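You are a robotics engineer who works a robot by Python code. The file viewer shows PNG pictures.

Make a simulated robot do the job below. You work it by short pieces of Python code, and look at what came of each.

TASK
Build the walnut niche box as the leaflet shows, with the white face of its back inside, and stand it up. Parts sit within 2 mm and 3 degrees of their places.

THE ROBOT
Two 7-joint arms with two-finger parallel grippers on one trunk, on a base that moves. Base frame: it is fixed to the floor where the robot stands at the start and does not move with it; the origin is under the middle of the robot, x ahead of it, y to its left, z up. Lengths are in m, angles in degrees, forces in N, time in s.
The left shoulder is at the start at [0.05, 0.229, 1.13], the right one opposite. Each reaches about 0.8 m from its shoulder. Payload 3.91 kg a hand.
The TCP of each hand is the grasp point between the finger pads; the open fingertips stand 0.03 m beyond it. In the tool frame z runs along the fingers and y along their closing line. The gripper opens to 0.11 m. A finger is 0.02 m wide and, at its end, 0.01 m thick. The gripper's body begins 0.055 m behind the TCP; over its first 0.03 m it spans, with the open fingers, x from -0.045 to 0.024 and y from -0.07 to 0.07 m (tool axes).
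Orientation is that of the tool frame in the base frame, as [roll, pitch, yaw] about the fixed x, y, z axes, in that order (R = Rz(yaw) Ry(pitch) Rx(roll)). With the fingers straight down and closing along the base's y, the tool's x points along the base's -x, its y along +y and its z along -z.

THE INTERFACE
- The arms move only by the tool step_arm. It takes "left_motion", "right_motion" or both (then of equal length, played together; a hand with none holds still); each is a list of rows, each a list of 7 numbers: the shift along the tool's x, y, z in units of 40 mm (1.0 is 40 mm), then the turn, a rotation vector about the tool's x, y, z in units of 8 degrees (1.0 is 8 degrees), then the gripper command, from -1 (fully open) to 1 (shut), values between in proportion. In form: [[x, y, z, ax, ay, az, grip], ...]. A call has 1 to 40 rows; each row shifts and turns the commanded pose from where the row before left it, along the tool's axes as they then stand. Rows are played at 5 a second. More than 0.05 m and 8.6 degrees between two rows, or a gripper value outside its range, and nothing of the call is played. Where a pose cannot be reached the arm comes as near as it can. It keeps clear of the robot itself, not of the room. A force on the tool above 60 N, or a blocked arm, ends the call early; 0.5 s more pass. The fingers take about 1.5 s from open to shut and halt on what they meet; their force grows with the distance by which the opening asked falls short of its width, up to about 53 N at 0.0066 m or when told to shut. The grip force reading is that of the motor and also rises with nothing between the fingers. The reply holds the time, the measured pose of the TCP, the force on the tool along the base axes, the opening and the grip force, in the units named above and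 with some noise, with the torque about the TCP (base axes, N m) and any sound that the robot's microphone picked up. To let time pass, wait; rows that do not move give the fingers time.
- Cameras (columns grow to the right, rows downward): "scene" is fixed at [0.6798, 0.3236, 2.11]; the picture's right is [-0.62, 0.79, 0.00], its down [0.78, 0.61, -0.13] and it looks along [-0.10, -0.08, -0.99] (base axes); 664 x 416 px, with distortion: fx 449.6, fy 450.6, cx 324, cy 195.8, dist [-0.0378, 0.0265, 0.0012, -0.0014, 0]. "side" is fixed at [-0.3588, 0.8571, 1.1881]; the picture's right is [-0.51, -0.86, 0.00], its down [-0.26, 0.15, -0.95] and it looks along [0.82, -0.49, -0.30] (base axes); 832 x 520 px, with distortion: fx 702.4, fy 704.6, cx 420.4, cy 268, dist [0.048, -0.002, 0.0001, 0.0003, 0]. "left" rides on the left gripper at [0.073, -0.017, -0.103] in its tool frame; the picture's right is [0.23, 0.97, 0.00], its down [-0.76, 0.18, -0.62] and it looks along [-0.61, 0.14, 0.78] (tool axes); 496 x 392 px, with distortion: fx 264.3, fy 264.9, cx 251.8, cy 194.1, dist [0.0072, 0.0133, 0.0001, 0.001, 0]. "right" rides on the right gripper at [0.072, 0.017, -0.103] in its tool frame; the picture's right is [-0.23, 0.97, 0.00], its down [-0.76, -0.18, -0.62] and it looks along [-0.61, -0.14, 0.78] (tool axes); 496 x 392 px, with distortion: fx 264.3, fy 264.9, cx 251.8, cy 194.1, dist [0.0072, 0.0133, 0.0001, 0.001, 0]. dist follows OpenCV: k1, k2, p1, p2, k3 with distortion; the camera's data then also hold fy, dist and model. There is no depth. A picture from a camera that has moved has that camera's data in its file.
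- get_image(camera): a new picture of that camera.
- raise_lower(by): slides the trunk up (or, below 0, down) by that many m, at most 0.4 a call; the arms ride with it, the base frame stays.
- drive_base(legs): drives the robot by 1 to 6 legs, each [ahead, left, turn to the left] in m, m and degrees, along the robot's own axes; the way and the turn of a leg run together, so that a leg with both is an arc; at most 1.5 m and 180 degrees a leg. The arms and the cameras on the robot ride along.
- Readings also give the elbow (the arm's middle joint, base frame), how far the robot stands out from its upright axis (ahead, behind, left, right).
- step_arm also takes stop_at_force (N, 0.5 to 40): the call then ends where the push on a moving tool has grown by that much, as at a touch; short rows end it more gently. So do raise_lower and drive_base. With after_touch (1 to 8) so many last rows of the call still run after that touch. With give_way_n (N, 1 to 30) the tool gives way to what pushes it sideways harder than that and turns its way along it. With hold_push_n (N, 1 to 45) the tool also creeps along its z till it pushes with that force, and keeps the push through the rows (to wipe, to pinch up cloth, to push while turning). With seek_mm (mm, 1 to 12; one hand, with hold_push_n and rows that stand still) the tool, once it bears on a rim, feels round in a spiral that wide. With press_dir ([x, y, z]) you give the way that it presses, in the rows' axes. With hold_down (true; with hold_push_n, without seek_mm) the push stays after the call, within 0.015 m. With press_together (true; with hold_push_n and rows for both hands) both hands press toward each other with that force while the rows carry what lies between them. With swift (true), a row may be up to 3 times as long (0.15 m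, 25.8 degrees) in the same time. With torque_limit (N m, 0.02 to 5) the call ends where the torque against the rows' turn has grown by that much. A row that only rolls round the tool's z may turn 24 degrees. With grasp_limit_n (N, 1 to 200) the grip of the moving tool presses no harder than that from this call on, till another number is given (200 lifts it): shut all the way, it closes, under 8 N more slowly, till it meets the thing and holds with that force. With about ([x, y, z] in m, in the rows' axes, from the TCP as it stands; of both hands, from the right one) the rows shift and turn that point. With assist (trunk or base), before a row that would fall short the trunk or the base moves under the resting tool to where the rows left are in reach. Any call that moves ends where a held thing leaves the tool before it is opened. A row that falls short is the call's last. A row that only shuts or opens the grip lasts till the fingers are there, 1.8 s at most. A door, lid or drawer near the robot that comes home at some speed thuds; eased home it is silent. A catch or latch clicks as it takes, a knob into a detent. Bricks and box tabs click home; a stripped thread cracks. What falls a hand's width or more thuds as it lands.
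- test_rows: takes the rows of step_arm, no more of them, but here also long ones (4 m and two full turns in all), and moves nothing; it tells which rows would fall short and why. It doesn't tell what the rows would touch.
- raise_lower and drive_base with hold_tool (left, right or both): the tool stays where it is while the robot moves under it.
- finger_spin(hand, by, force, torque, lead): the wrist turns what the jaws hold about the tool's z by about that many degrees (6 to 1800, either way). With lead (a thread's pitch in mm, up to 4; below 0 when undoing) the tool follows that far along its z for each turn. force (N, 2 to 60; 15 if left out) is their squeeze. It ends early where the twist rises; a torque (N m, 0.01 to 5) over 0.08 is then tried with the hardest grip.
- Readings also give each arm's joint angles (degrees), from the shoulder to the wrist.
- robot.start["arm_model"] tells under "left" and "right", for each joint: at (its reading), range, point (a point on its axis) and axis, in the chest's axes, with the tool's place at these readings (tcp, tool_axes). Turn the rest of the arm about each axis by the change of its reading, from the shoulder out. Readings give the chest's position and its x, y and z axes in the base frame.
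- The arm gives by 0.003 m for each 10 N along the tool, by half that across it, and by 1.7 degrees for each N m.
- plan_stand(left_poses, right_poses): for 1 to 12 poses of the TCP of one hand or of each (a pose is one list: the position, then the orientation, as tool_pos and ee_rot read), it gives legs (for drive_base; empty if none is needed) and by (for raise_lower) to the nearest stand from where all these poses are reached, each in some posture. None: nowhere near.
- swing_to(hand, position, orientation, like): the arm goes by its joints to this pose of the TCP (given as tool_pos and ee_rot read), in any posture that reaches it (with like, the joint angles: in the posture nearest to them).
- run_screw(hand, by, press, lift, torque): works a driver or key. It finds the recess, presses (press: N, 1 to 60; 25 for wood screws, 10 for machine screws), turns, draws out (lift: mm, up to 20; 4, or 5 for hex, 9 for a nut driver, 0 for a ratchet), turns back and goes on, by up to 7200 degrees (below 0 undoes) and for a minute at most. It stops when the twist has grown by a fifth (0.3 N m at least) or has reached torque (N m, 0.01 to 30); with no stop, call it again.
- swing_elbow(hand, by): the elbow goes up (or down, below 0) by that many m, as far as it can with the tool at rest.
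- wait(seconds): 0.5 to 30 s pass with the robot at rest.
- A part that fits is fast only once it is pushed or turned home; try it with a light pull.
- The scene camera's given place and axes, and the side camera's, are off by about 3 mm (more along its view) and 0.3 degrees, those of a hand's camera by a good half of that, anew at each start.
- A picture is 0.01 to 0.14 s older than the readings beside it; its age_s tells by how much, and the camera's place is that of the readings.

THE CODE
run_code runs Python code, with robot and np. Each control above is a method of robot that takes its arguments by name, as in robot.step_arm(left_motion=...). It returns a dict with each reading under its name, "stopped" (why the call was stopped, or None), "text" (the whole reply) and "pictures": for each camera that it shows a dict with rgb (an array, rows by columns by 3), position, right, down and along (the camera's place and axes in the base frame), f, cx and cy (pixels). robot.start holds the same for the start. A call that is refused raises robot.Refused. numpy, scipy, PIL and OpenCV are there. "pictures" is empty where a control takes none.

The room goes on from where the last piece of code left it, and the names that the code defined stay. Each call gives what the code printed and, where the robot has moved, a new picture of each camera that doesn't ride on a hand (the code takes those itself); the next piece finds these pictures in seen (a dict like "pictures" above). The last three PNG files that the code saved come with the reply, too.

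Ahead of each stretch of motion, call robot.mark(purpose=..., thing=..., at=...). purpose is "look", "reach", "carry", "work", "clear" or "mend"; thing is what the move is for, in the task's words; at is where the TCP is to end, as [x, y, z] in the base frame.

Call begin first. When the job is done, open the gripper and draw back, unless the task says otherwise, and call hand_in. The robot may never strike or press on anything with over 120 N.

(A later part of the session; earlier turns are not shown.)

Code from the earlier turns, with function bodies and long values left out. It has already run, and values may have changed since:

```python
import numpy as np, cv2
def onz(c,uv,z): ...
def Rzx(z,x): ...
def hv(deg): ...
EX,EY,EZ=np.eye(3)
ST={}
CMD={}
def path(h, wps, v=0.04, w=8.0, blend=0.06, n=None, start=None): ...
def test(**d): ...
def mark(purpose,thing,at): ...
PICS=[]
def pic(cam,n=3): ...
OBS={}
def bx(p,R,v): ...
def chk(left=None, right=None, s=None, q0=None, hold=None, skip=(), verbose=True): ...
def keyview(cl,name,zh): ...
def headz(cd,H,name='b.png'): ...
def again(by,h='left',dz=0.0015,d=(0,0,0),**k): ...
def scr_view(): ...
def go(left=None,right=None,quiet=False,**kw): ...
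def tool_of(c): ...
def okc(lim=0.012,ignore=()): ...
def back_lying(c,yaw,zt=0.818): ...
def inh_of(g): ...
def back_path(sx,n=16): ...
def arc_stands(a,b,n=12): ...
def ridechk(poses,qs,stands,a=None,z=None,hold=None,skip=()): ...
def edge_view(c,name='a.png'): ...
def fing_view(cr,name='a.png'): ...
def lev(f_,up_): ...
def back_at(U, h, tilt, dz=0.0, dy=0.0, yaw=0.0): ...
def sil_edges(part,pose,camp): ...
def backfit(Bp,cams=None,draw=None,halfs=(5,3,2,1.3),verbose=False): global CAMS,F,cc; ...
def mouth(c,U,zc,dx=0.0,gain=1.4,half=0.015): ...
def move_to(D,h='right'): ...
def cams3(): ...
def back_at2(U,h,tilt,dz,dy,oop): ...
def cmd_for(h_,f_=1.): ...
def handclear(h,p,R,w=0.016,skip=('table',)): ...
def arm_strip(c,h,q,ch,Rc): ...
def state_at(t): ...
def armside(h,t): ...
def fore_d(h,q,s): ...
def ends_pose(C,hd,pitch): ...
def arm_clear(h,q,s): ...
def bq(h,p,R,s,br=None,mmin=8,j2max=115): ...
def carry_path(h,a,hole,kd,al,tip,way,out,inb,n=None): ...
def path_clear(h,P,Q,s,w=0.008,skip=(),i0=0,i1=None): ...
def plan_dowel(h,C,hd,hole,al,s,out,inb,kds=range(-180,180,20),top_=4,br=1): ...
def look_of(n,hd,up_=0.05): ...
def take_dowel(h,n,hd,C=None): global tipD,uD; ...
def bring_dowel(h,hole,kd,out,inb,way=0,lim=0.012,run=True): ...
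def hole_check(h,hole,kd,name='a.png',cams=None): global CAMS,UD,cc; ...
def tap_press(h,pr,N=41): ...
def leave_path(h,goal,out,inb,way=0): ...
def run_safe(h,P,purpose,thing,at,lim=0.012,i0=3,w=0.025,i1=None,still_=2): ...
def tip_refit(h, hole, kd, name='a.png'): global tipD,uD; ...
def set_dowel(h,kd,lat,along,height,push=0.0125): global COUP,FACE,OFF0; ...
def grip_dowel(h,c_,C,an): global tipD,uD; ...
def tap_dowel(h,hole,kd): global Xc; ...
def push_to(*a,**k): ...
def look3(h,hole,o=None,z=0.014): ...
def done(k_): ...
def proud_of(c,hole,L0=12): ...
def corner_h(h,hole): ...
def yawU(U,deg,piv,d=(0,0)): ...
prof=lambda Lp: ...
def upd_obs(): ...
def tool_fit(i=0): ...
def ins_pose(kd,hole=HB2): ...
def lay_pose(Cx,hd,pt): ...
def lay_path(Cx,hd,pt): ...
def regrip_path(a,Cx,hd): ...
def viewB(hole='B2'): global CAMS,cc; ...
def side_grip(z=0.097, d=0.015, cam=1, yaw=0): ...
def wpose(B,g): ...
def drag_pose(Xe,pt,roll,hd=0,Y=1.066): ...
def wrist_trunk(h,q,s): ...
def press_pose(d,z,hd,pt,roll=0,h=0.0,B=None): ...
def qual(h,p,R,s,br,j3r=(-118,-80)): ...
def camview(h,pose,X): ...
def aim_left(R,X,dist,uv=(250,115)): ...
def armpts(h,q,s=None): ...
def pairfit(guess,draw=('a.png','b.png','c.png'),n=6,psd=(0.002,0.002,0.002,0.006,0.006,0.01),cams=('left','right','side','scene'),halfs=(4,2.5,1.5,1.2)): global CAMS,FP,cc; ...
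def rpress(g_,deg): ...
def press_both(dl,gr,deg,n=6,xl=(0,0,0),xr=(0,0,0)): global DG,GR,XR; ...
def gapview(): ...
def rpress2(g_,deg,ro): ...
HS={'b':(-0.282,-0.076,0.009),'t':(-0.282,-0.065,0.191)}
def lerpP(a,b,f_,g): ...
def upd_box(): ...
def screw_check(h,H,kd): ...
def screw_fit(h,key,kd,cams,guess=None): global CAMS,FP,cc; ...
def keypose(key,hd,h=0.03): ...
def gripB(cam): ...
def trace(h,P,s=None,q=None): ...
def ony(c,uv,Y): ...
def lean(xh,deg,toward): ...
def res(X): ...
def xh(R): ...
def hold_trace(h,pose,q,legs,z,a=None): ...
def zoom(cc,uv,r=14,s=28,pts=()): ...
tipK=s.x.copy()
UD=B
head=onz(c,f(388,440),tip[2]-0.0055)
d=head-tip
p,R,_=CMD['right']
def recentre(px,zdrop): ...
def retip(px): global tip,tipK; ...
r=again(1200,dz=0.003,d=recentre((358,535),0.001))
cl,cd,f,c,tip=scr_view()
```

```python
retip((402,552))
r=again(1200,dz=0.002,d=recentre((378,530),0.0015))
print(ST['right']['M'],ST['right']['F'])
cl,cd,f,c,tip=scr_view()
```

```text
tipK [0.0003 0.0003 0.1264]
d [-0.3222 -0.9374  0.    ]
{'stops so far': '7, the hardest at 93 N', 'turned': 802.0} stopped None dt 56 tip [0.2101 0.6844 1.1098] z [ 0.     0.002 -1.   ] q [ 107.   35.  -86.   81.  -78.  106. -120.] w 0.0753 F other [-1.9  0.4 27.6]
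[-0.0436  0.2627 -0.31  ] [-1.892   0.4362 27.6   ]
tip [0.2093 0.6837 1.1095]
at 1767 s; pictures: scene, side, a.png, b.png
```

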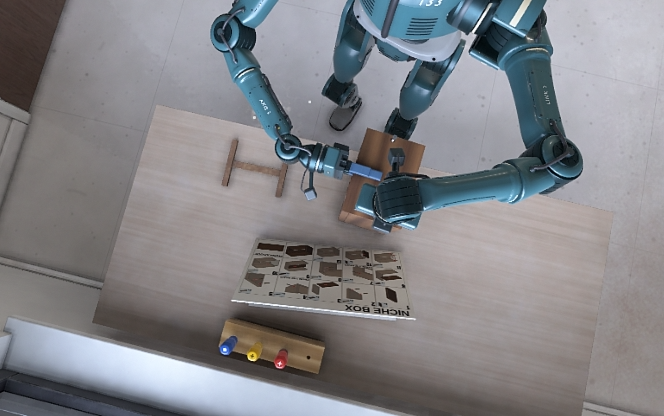

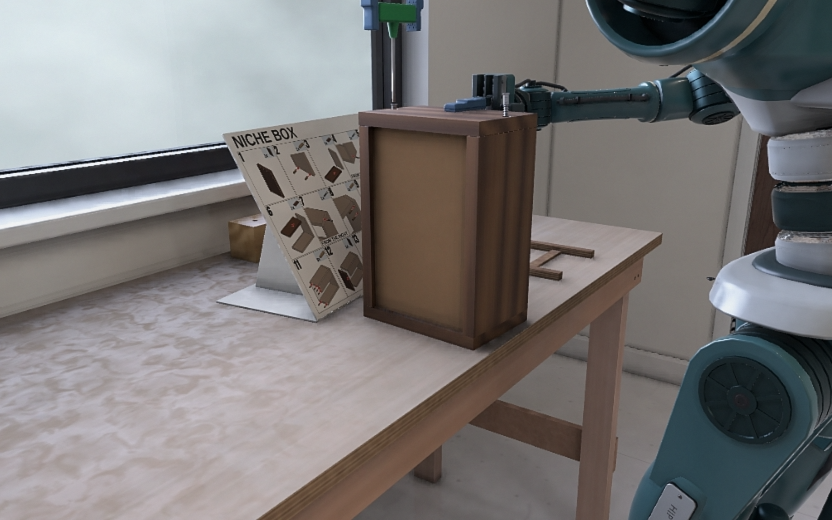

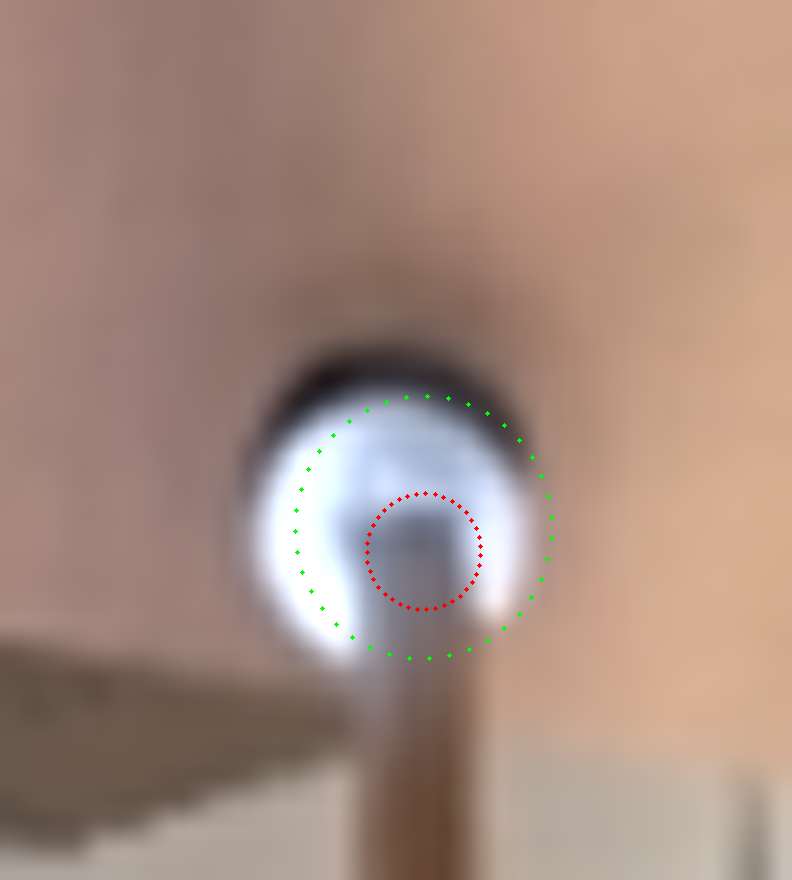

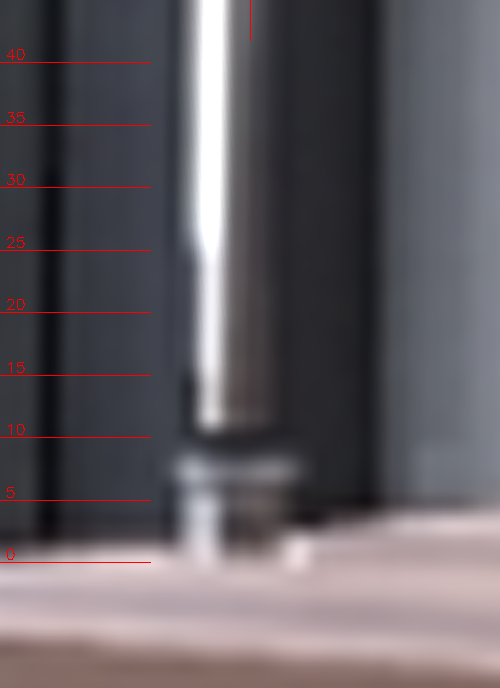

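```python
retip((417,553))
r=again(1200,dz=0.002,d=recentre((392,532),0.002),torque=1.8)
print(ST['right']['M'],ST['right']['F'])
cl,cd,f,c,tip=scr_view()
```

```text
tipK [0.0002 0.     0.1264]
d [-0.0477 -0.9742  0.    ]
{'stops so far': '7, the hardest at 93 N', 'turned': 687.0} stopped None dt 52 tip [0.2078 0.6849 1.1036] z [ 0.004  0.002 -1.   ] q [ 105.   35.  -84.   83.  -79.  106. -132.] w 0.0753 F other [-1.8 -1.2 27.9]
[-0.3443  0.4462 -0.24  ] [-1.755  -1.1704 27.9   ]
tip [0.2083 0.684  1.1041]
at 1820 s; pictures: scene, side, a.png, b.png
```

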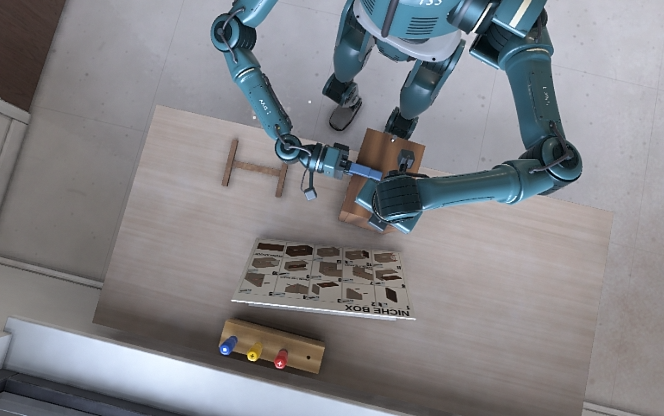

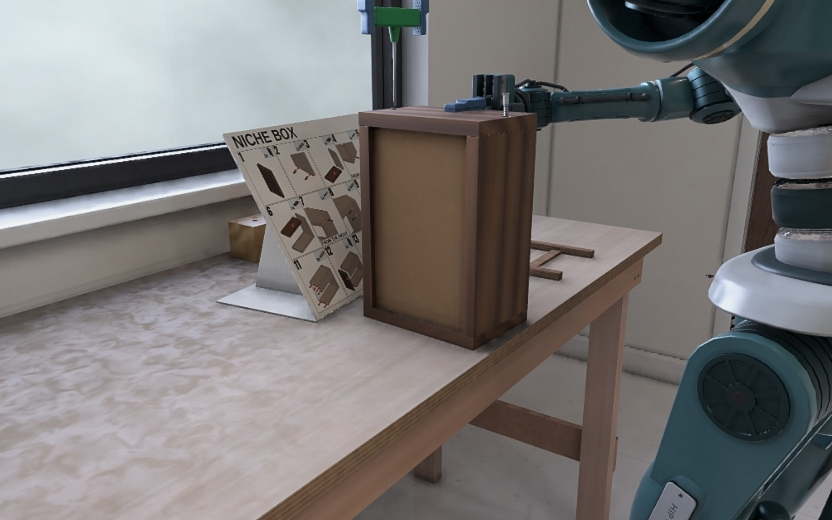

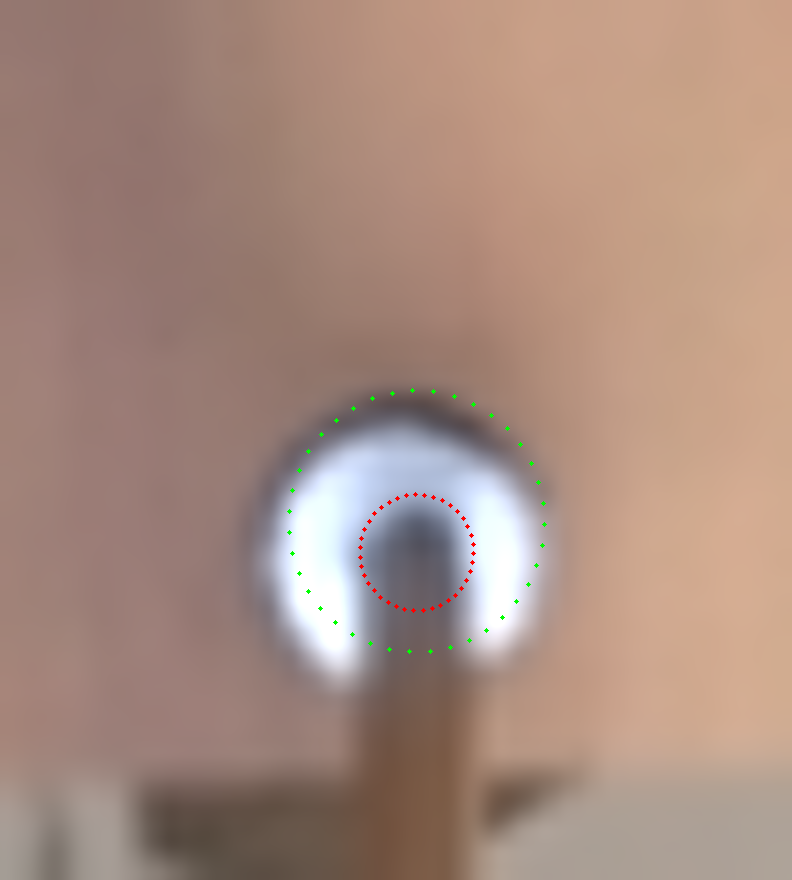

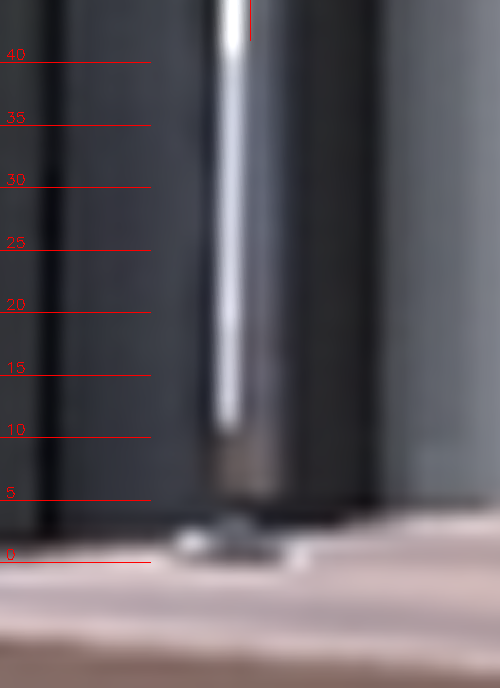

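```python
r=again(600,dz=0.002,d=recentre((400,555),0.002),torque=1.8)
print(ST['right']['M'],ST['right']['F'],ST['left']['F'],ST['left']['M'])
cl,cd,f,c,tip=scr_view()
```

```text
d [ 0.6543 -0.7276  0.    ]
{'stops so far': '7, the hardest at 93 N', 'turned': 286.0} stopped the twist has grown dt 36 tip [0.2091 0.6826 1.0935] z [ 0.004 -0.005 -1.   ] q [ 116.   35. -103.   84.  -69.   95.   67.] w 0.0753 F other [-0.4  0.2 27.3]
[ 0.2149  0.2972 -0.31  ] [-0.3629  0.1682 27.3   ] [-1.1242  0.1905  1.9   ] [0.0443 0.1669 0.    ]
tip [0.2106 0.6837 1.0946]
at 1857 s; pictures: scene, side, a.png, b.png
```

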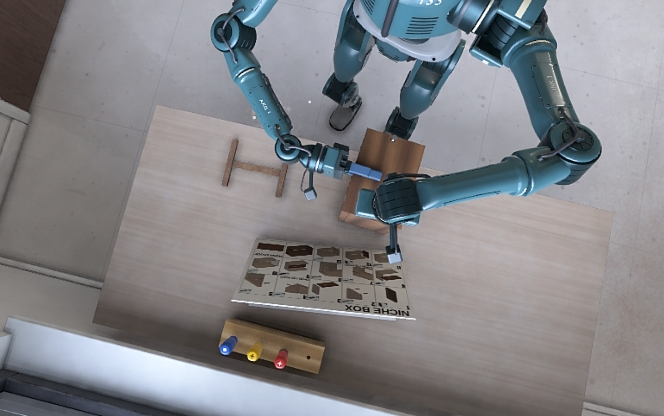

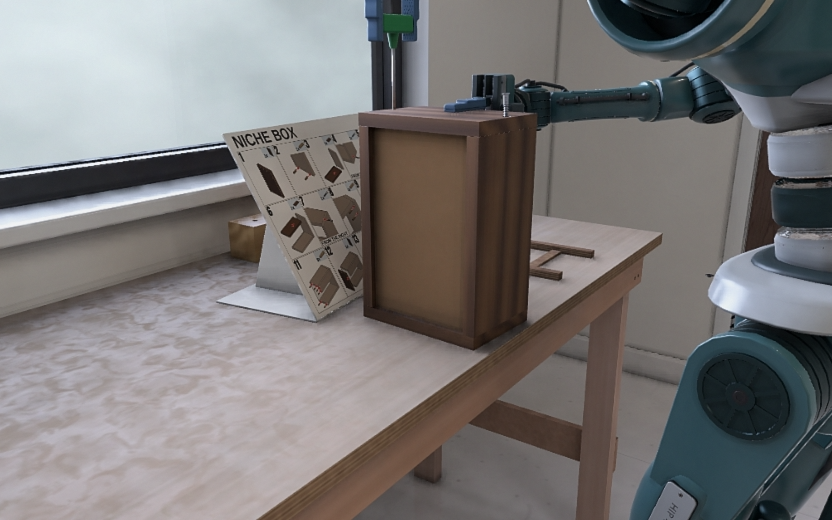

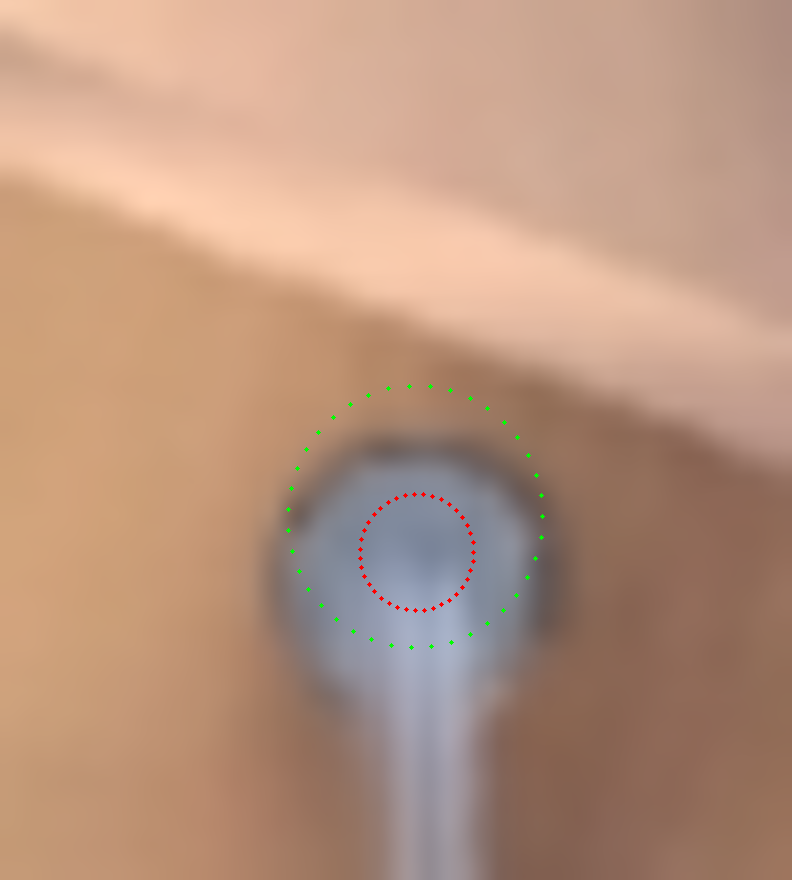

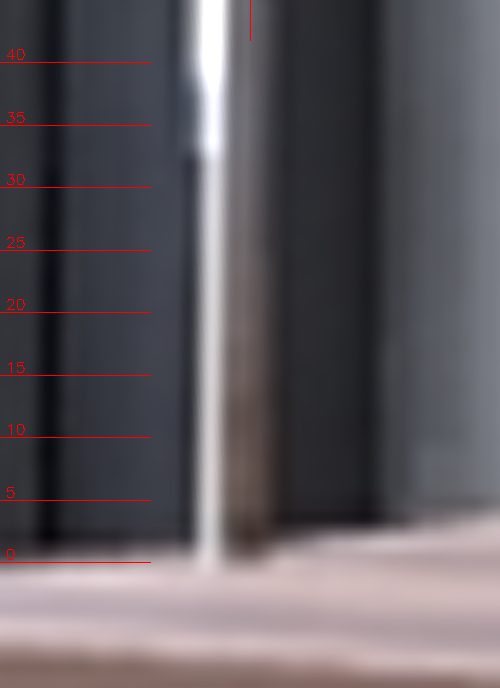

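```python
gapview()
Hs=bx(*UD,HS['b']); p,R,_=CMD['left']; hdn=xh(R); print(hdn,Hs)
Rn=Rzx(-EZ,hv(hdn-8)); tgt=(Hs+np.array([0.001,0.001,0.040])-Rn@tipK,Rn,1.)
PL=[(p+EZ*0.004,R,1.),(p+EZ*0.012,R,1.)]+path('left',[(p+EZ*0.052+[-0.015,0,0],Rn,1.),(tgt[0]+[0.04,0,0.012],Rn,1.),tgt],start=(p+EZ*0.012,R,1.),v=0.03,blend=0.025)
for P in PL: print((P[0]+P[1]@tipK).round(3))
chk(left=PL); test(left=PL)
```

```text
2.5282771177123053 [0.0261 0.6866 1.0996]
[0.209 0.683 1.098]
[0.209 0.683 1.106]
[0.204 0.683 1.118]
[0.193 0.683 1.14 ]
[0.17  0.684 1.147]
[0.144 0.685 1.148]
[0.118 0.686 1.149]
[0.091 0.687 1.15 ]
[0.065 0.688 1.15 ]
[0.04  0.688 1.143]
[0.027 0.688 1.14 ]
  left n 11 err 0.0000 margin 18 jump 6 j2max 41 q [ 134.   41. -101.  116.  -53.   92.   85.] el [0.02 0.99 1.43]
  right n 11 err 0.0000 margin 42 jump 1 j2max 19 q [ 58.  19. -77.  80. -27.  44.  -5.] el [-0.13  0.27  1.11]
   {'l-arm': (0.176, ('wrist', 'scrT', 0)), 'l-hand': (0.147, ('hand', 'scrT', 0)), 'l-finger': (0.061, ('finger', 'scrT', 0)), 'r-arm': (0.052, ('wrist', 'U5', 0)), 'r-hand': (0.022, ('hand', 'U5', 0)), 'r-finger': (-0.007, ('finger', 'U5', 10)), 'l-r': (0.112, ('finger', 'hand', 0))}
test(11 rows): every row is in reach
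at 1857 s; pictures: scene, side, a.png
```

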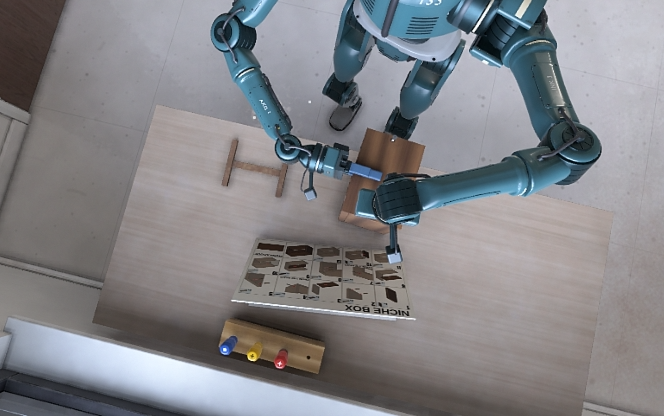

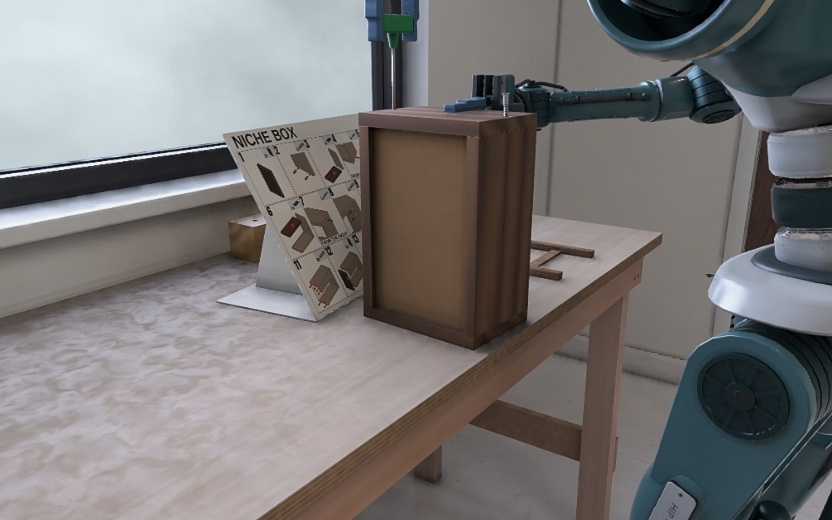

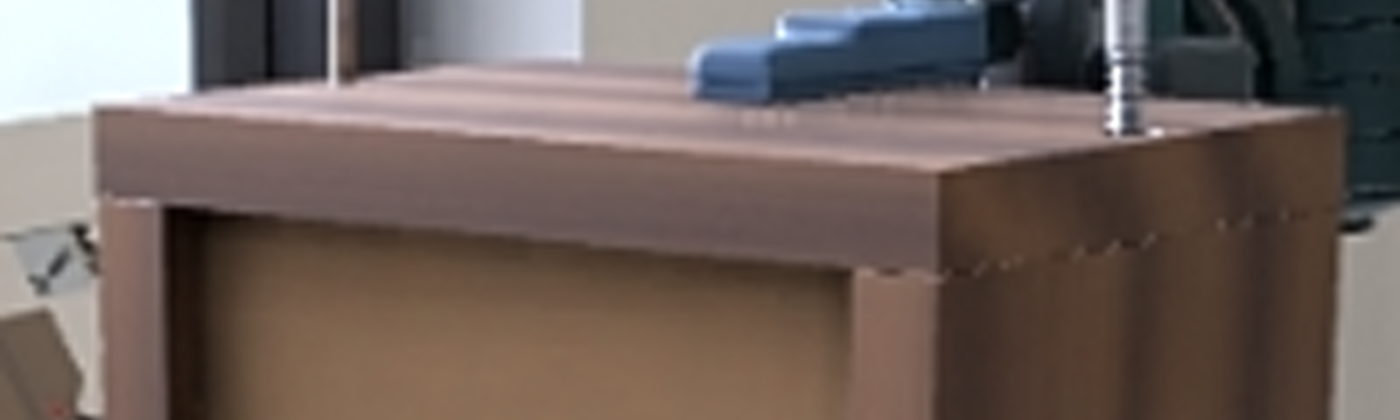

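```python
OBS.pop('scrT',None)
mark('carry','hex key',tgt[0]); r=go(left=PL+[PL[-1]]*2)
cl,cd=pic('left',4),pic('side',4); f,c,tip,tR=keyview(cl,'a.png',Hs[2]+0.029); headz(cd,Hs); print(tip)
```

```text
t 1859.6 stopped None chest [-0.3306  0.6599  1.2621] head -17.6 {'left_mean force': [-0.16, 0.01, -1.24], 'right_mean force': [-0.36, -0.48, 27.44], "left joints allow a turn about the tool's z of": [270.0, -110.0], 'stops so far': '7, the hardest at 93 N'}
  left p [0.0277 0.6897 1.2669] z [ 0.003 -0.007 -1.   ] x [ 0.996 -0.094  0.003] err mm [0.9 2.1 0.9] deg [-0.4 -0.2  0.1]
     F [ 0.6 -1.3 -0.2] M [0.04 0.01 0.  ] w 0.0753 gf 51.8 q [128.  42. -95. 117. -55.  96.  88.] el [0.027 0.991 1.412]
[0.0296 0.6883 1.1392]
at 1860 s; pictures: scene, side, a.png, b.png
```

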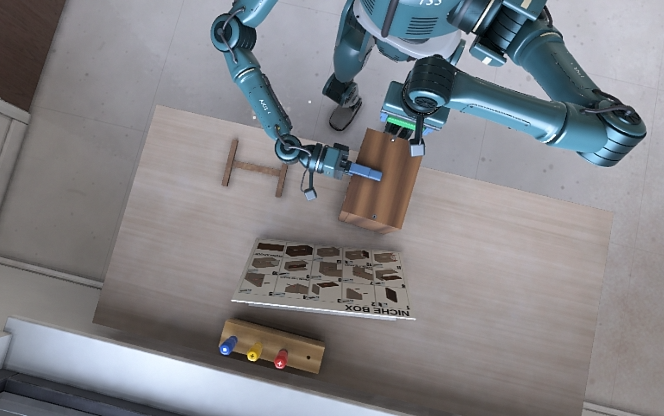

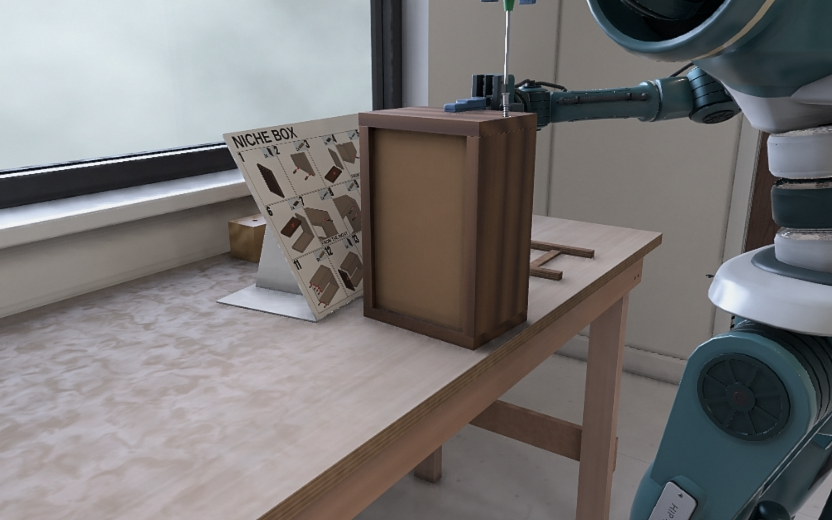

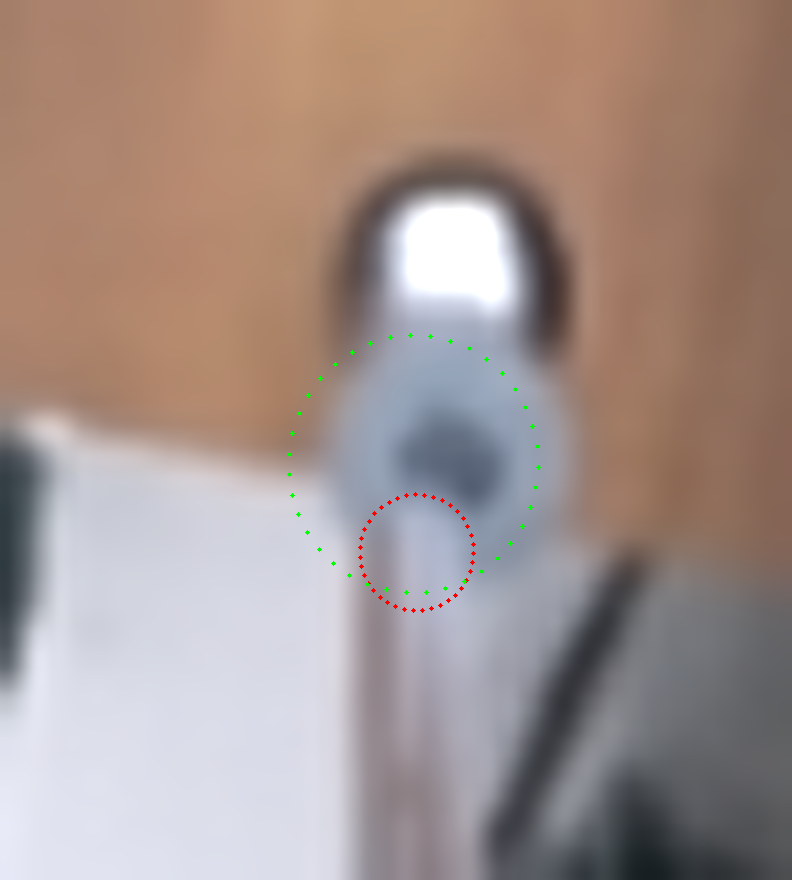

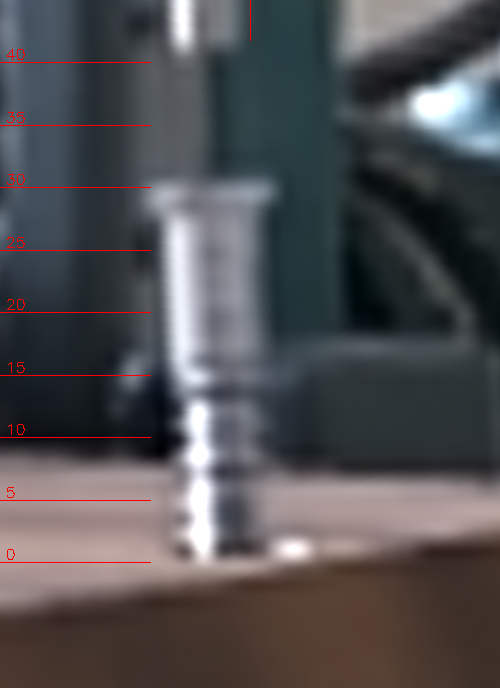

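```python
d=recentre((452,461),0.0103); mark('work','screw',Hs+EZ*0.15)
r=again(1200,dz=-0.005,d=d)
print(ST['right']['M'],ST['right']['F'])
cl,cd,f,c,tip=scr_view()
```

```text
d [ 0.4889 -1.4851  0.    ]
{'stops so far': '7, the hardest at 93 N', 'turned': 753.0} stopped None dt 58 tip [0.0267 0.6886 1.1231] z [ 0.003  0.005 -1.   ] q [ 103.   39.  -68.  118.  -66.  111. -130.] w 0.0753 F other [-2.1 -0.2 26.5]
[-0.1858  0.3838 -0.07  ] [-2.0536 -0.1502 26.5   ]
tip [0.027  0.6879 1.1249]
at 1918 s; pictures: scene, side, a.png, b.png
```

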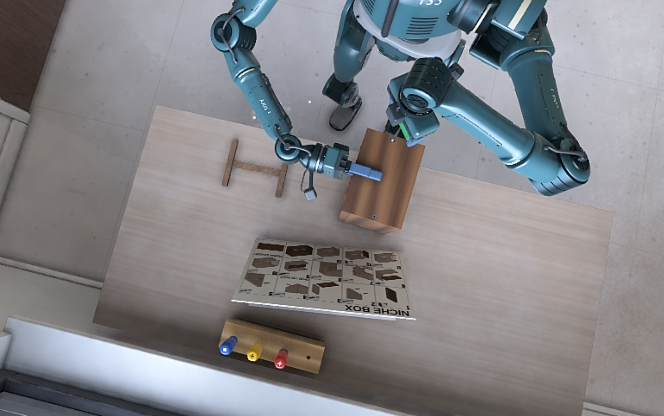

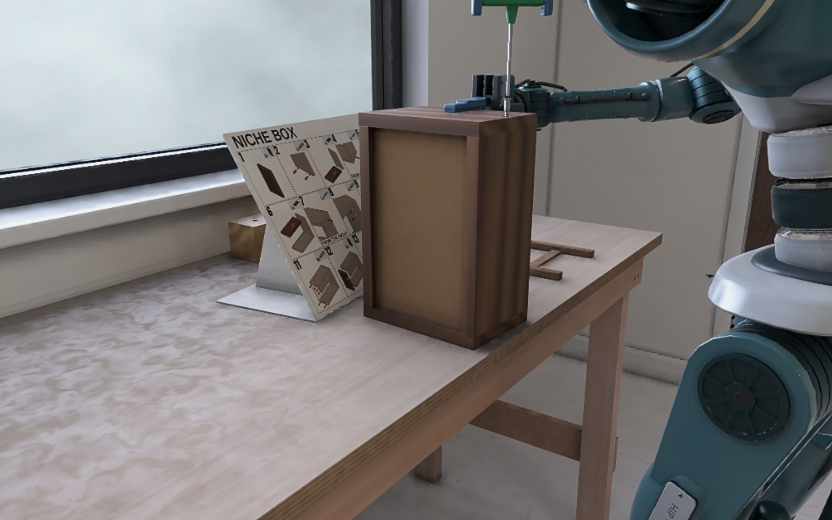

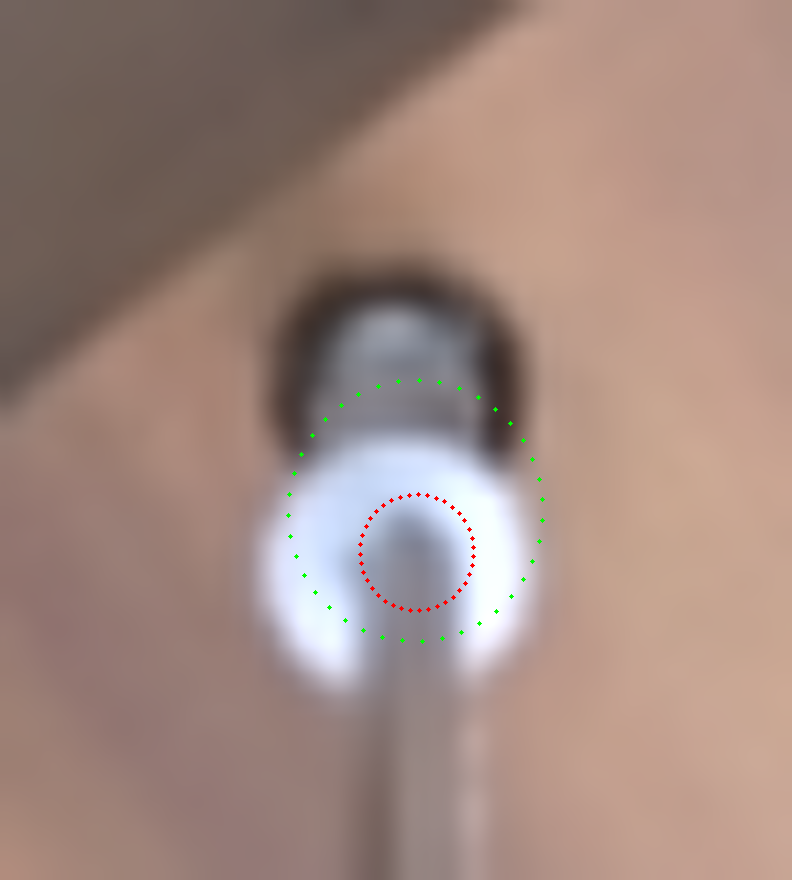

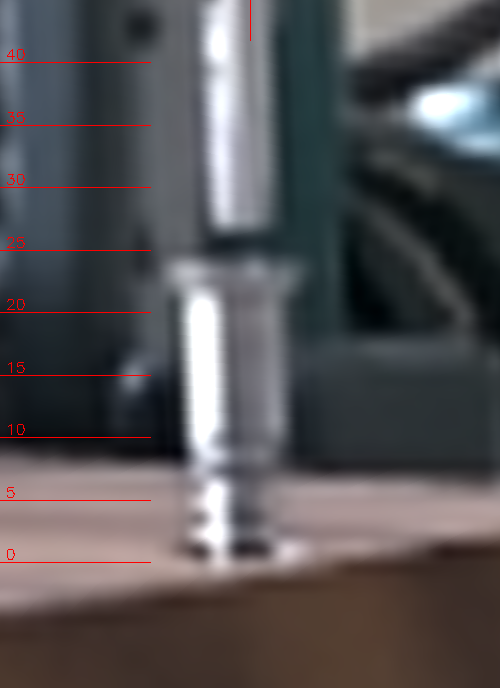

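```python
print(ST['raw']['time_s'], ST['left']['p'], ST['left']['w'], ST['right']['F'], ST['right']['w'])
cl,cd,f,c,tip=scr_view()
print(PICS[-1]['t'])
```

```text
1918.3 [0.0264 0.6878 1.2495] 0.0753 [-2.0536 -0.1502 26.5   ] 0.0177
tip [0.027  0.6879 1.1249]
1918.3
at 1918 s; pictures: a.png, b.png
```

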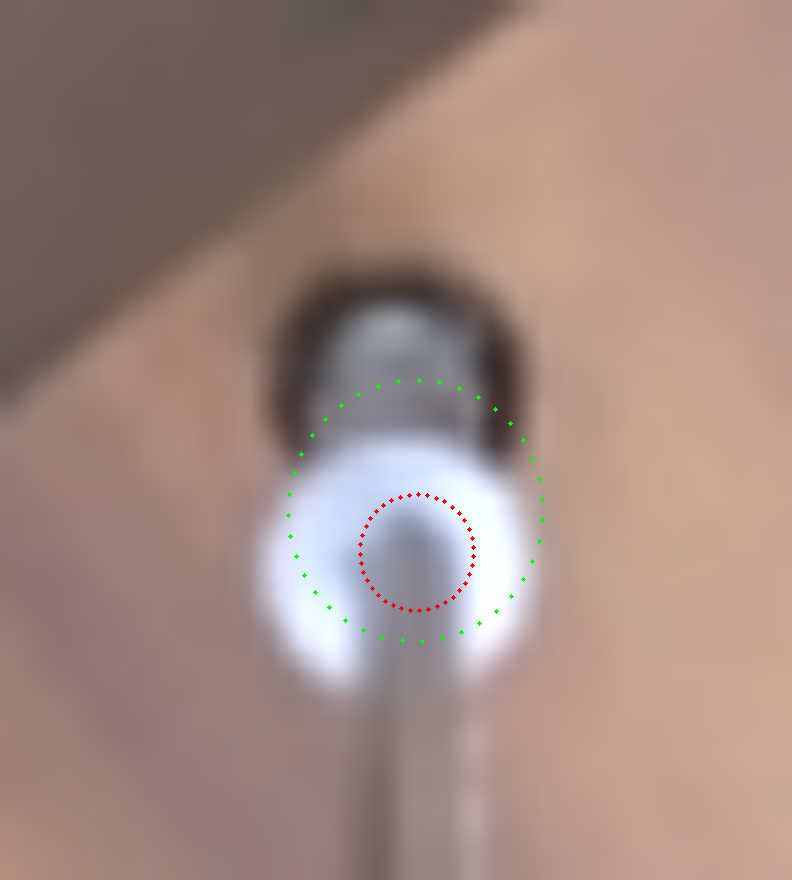

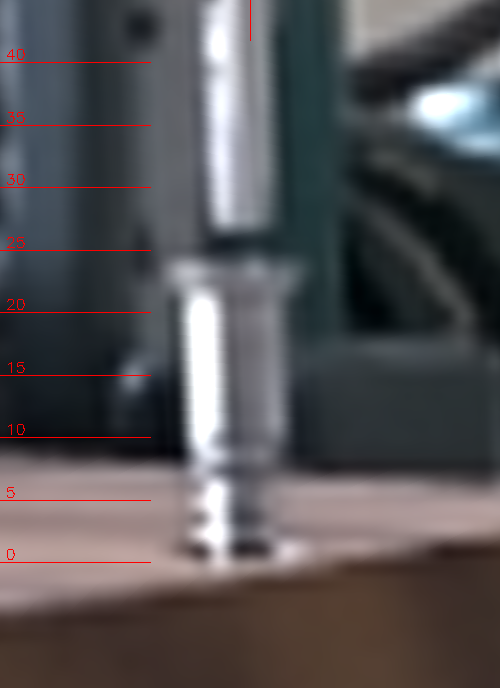

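```python
r=again(1200,dz=0.002,d=recentre((398,568),0.002))
print(ST['right']['M'],ST['right']['F'])
cl,cd,f,c,tip=scr_view()
```

```text
d [ 0.4734 -1.336   0.    ]
{'stops so far': '7, the hardest at 93 N', 'turned': 811.0} stopped None dt 54 tip [0.0271 0.6873 1.1189] z [ 0.002 -0.005 -1.   ] q [ 101.   39.  -66.  119.  -66.  111. -138.] w 0.0753 F other [-1.9 -0.3 26.9]
[-0.2263  0.3915 -0.08  ] [-1.9142 -0.325  26.9   ]
tip [0.0269 0.6876 1.1186]
at 1973 s; pictures: scene, side, a.png, b.png
```

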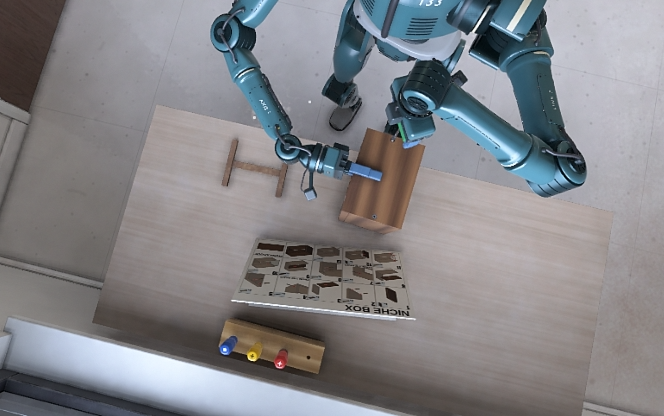

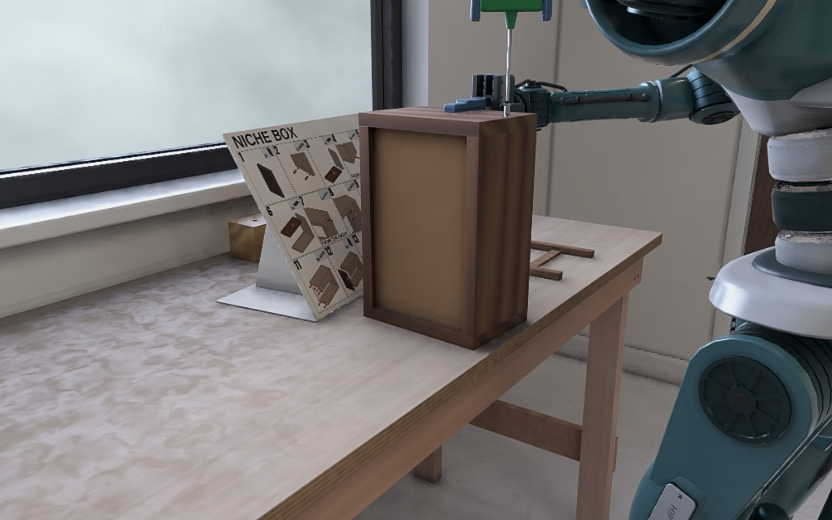

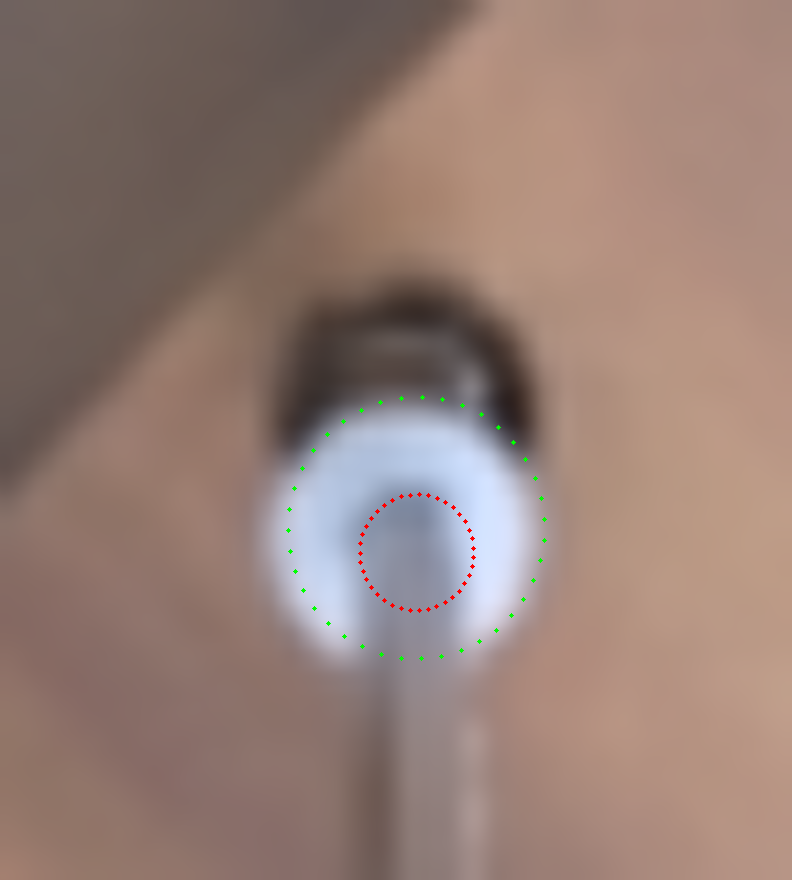

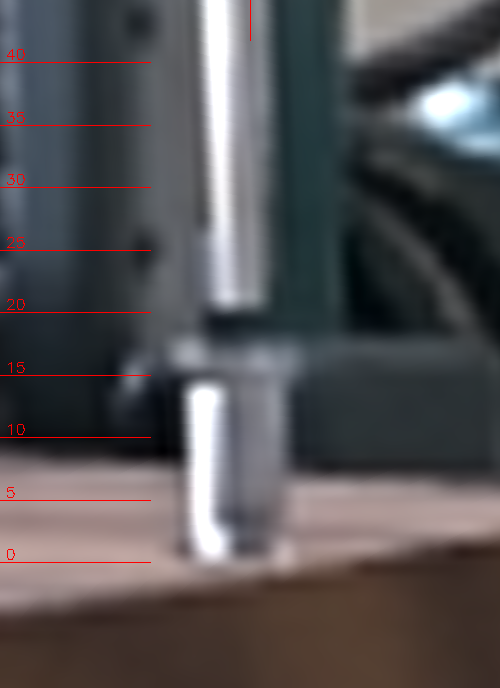

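```python
r=again(1200,dz=0.0015,d=recentre((402,537),0.0025))
print(ST['right']['M'],ST['right']['F'])
cl,cd,f,c,tip=scr_view()
```

```text
d [-0.2907 -0.5321  0.    ]
{'stops so far': '7, the hardest at 93 N', 'turned': 799.0} stopped None dt 58 tip [0.027  0.6873 1.1132] z [ 0.001  0.001 -1.   ] q [ 102.   39.  -69.  119.  -66.  110. -136.] w 0.0753 F other [-1.2  0.  26.5]
[-0.1683  0.3977 -0.11  ] [-1.2083  0.009  26.5   ]
tip [0.0283 0.6877 1.1125]
at 2031 s; pictures: scene, side, a.png, b.png
```

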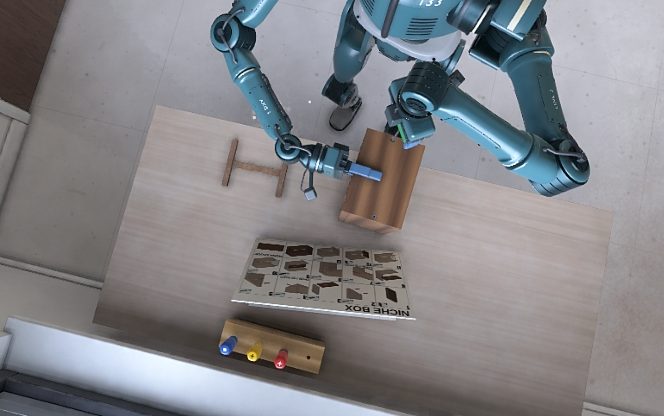

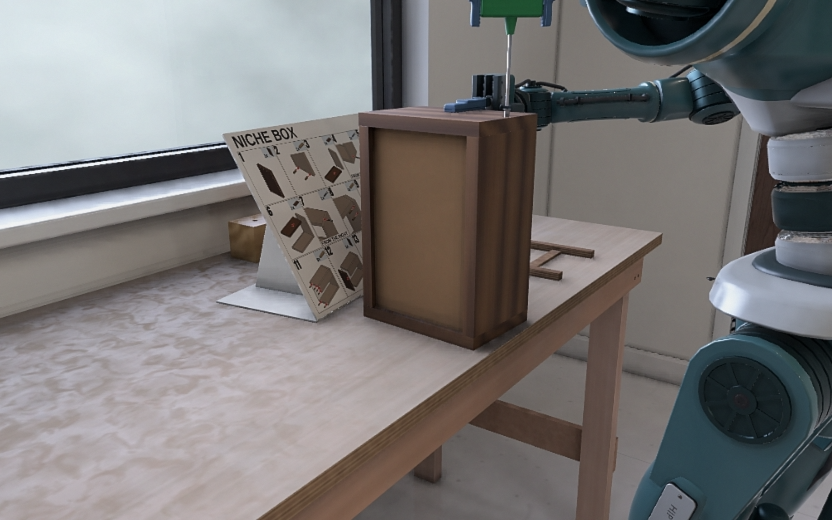

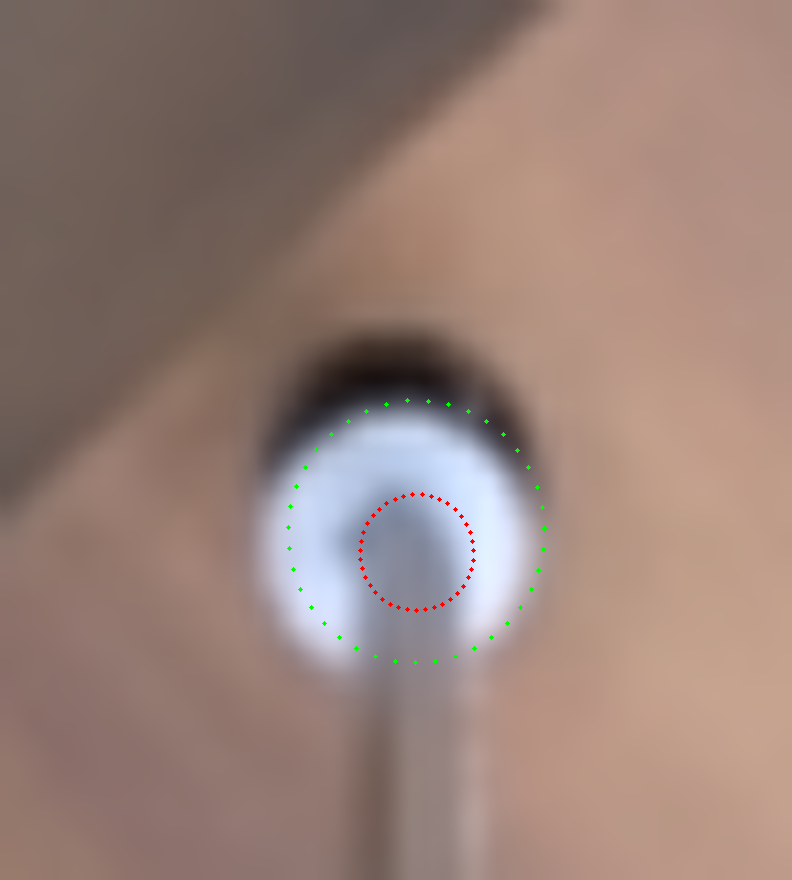

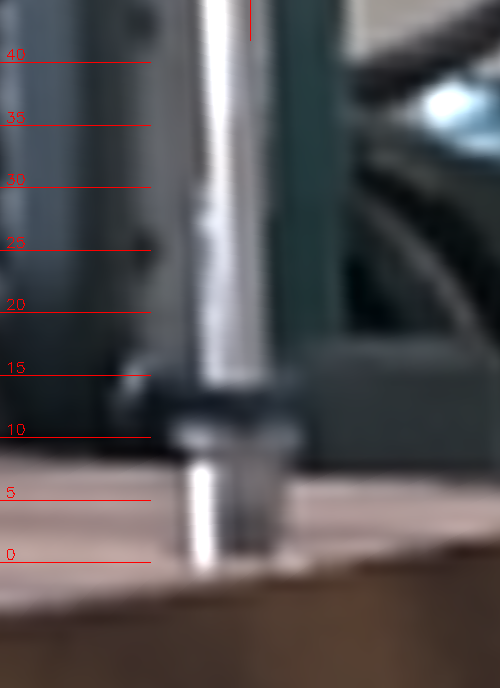

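```python
r=again(1200,dz=0.001,d=recentre((396,545),0.003),torque=1.8)
print(ST['right']['M'],ST['right']['F'])
cl,cd,f,c,tip=scr_view()
```

```text
d [-0.1052 -1.034   0.    ]
{'stops so far': '7, the hardest at 93 N', 'turned': 805.0} stopped None dt 58 tip [0.0274 0.6898 1.1059] z [ 0.004  0.    -1.   ] q [ 102.   40.  -70.  120.  -67.  109. -137.] w 0.0753 F other [-1.2 -1.2 27. ]
[-0.19    0.3747 -0.09  ] [-1.2173 -1.1992 27.    ]
tip [0.0263 0.6881 1.1048]
at 2090 s; pictures: scene, side, a.png, b.png
```

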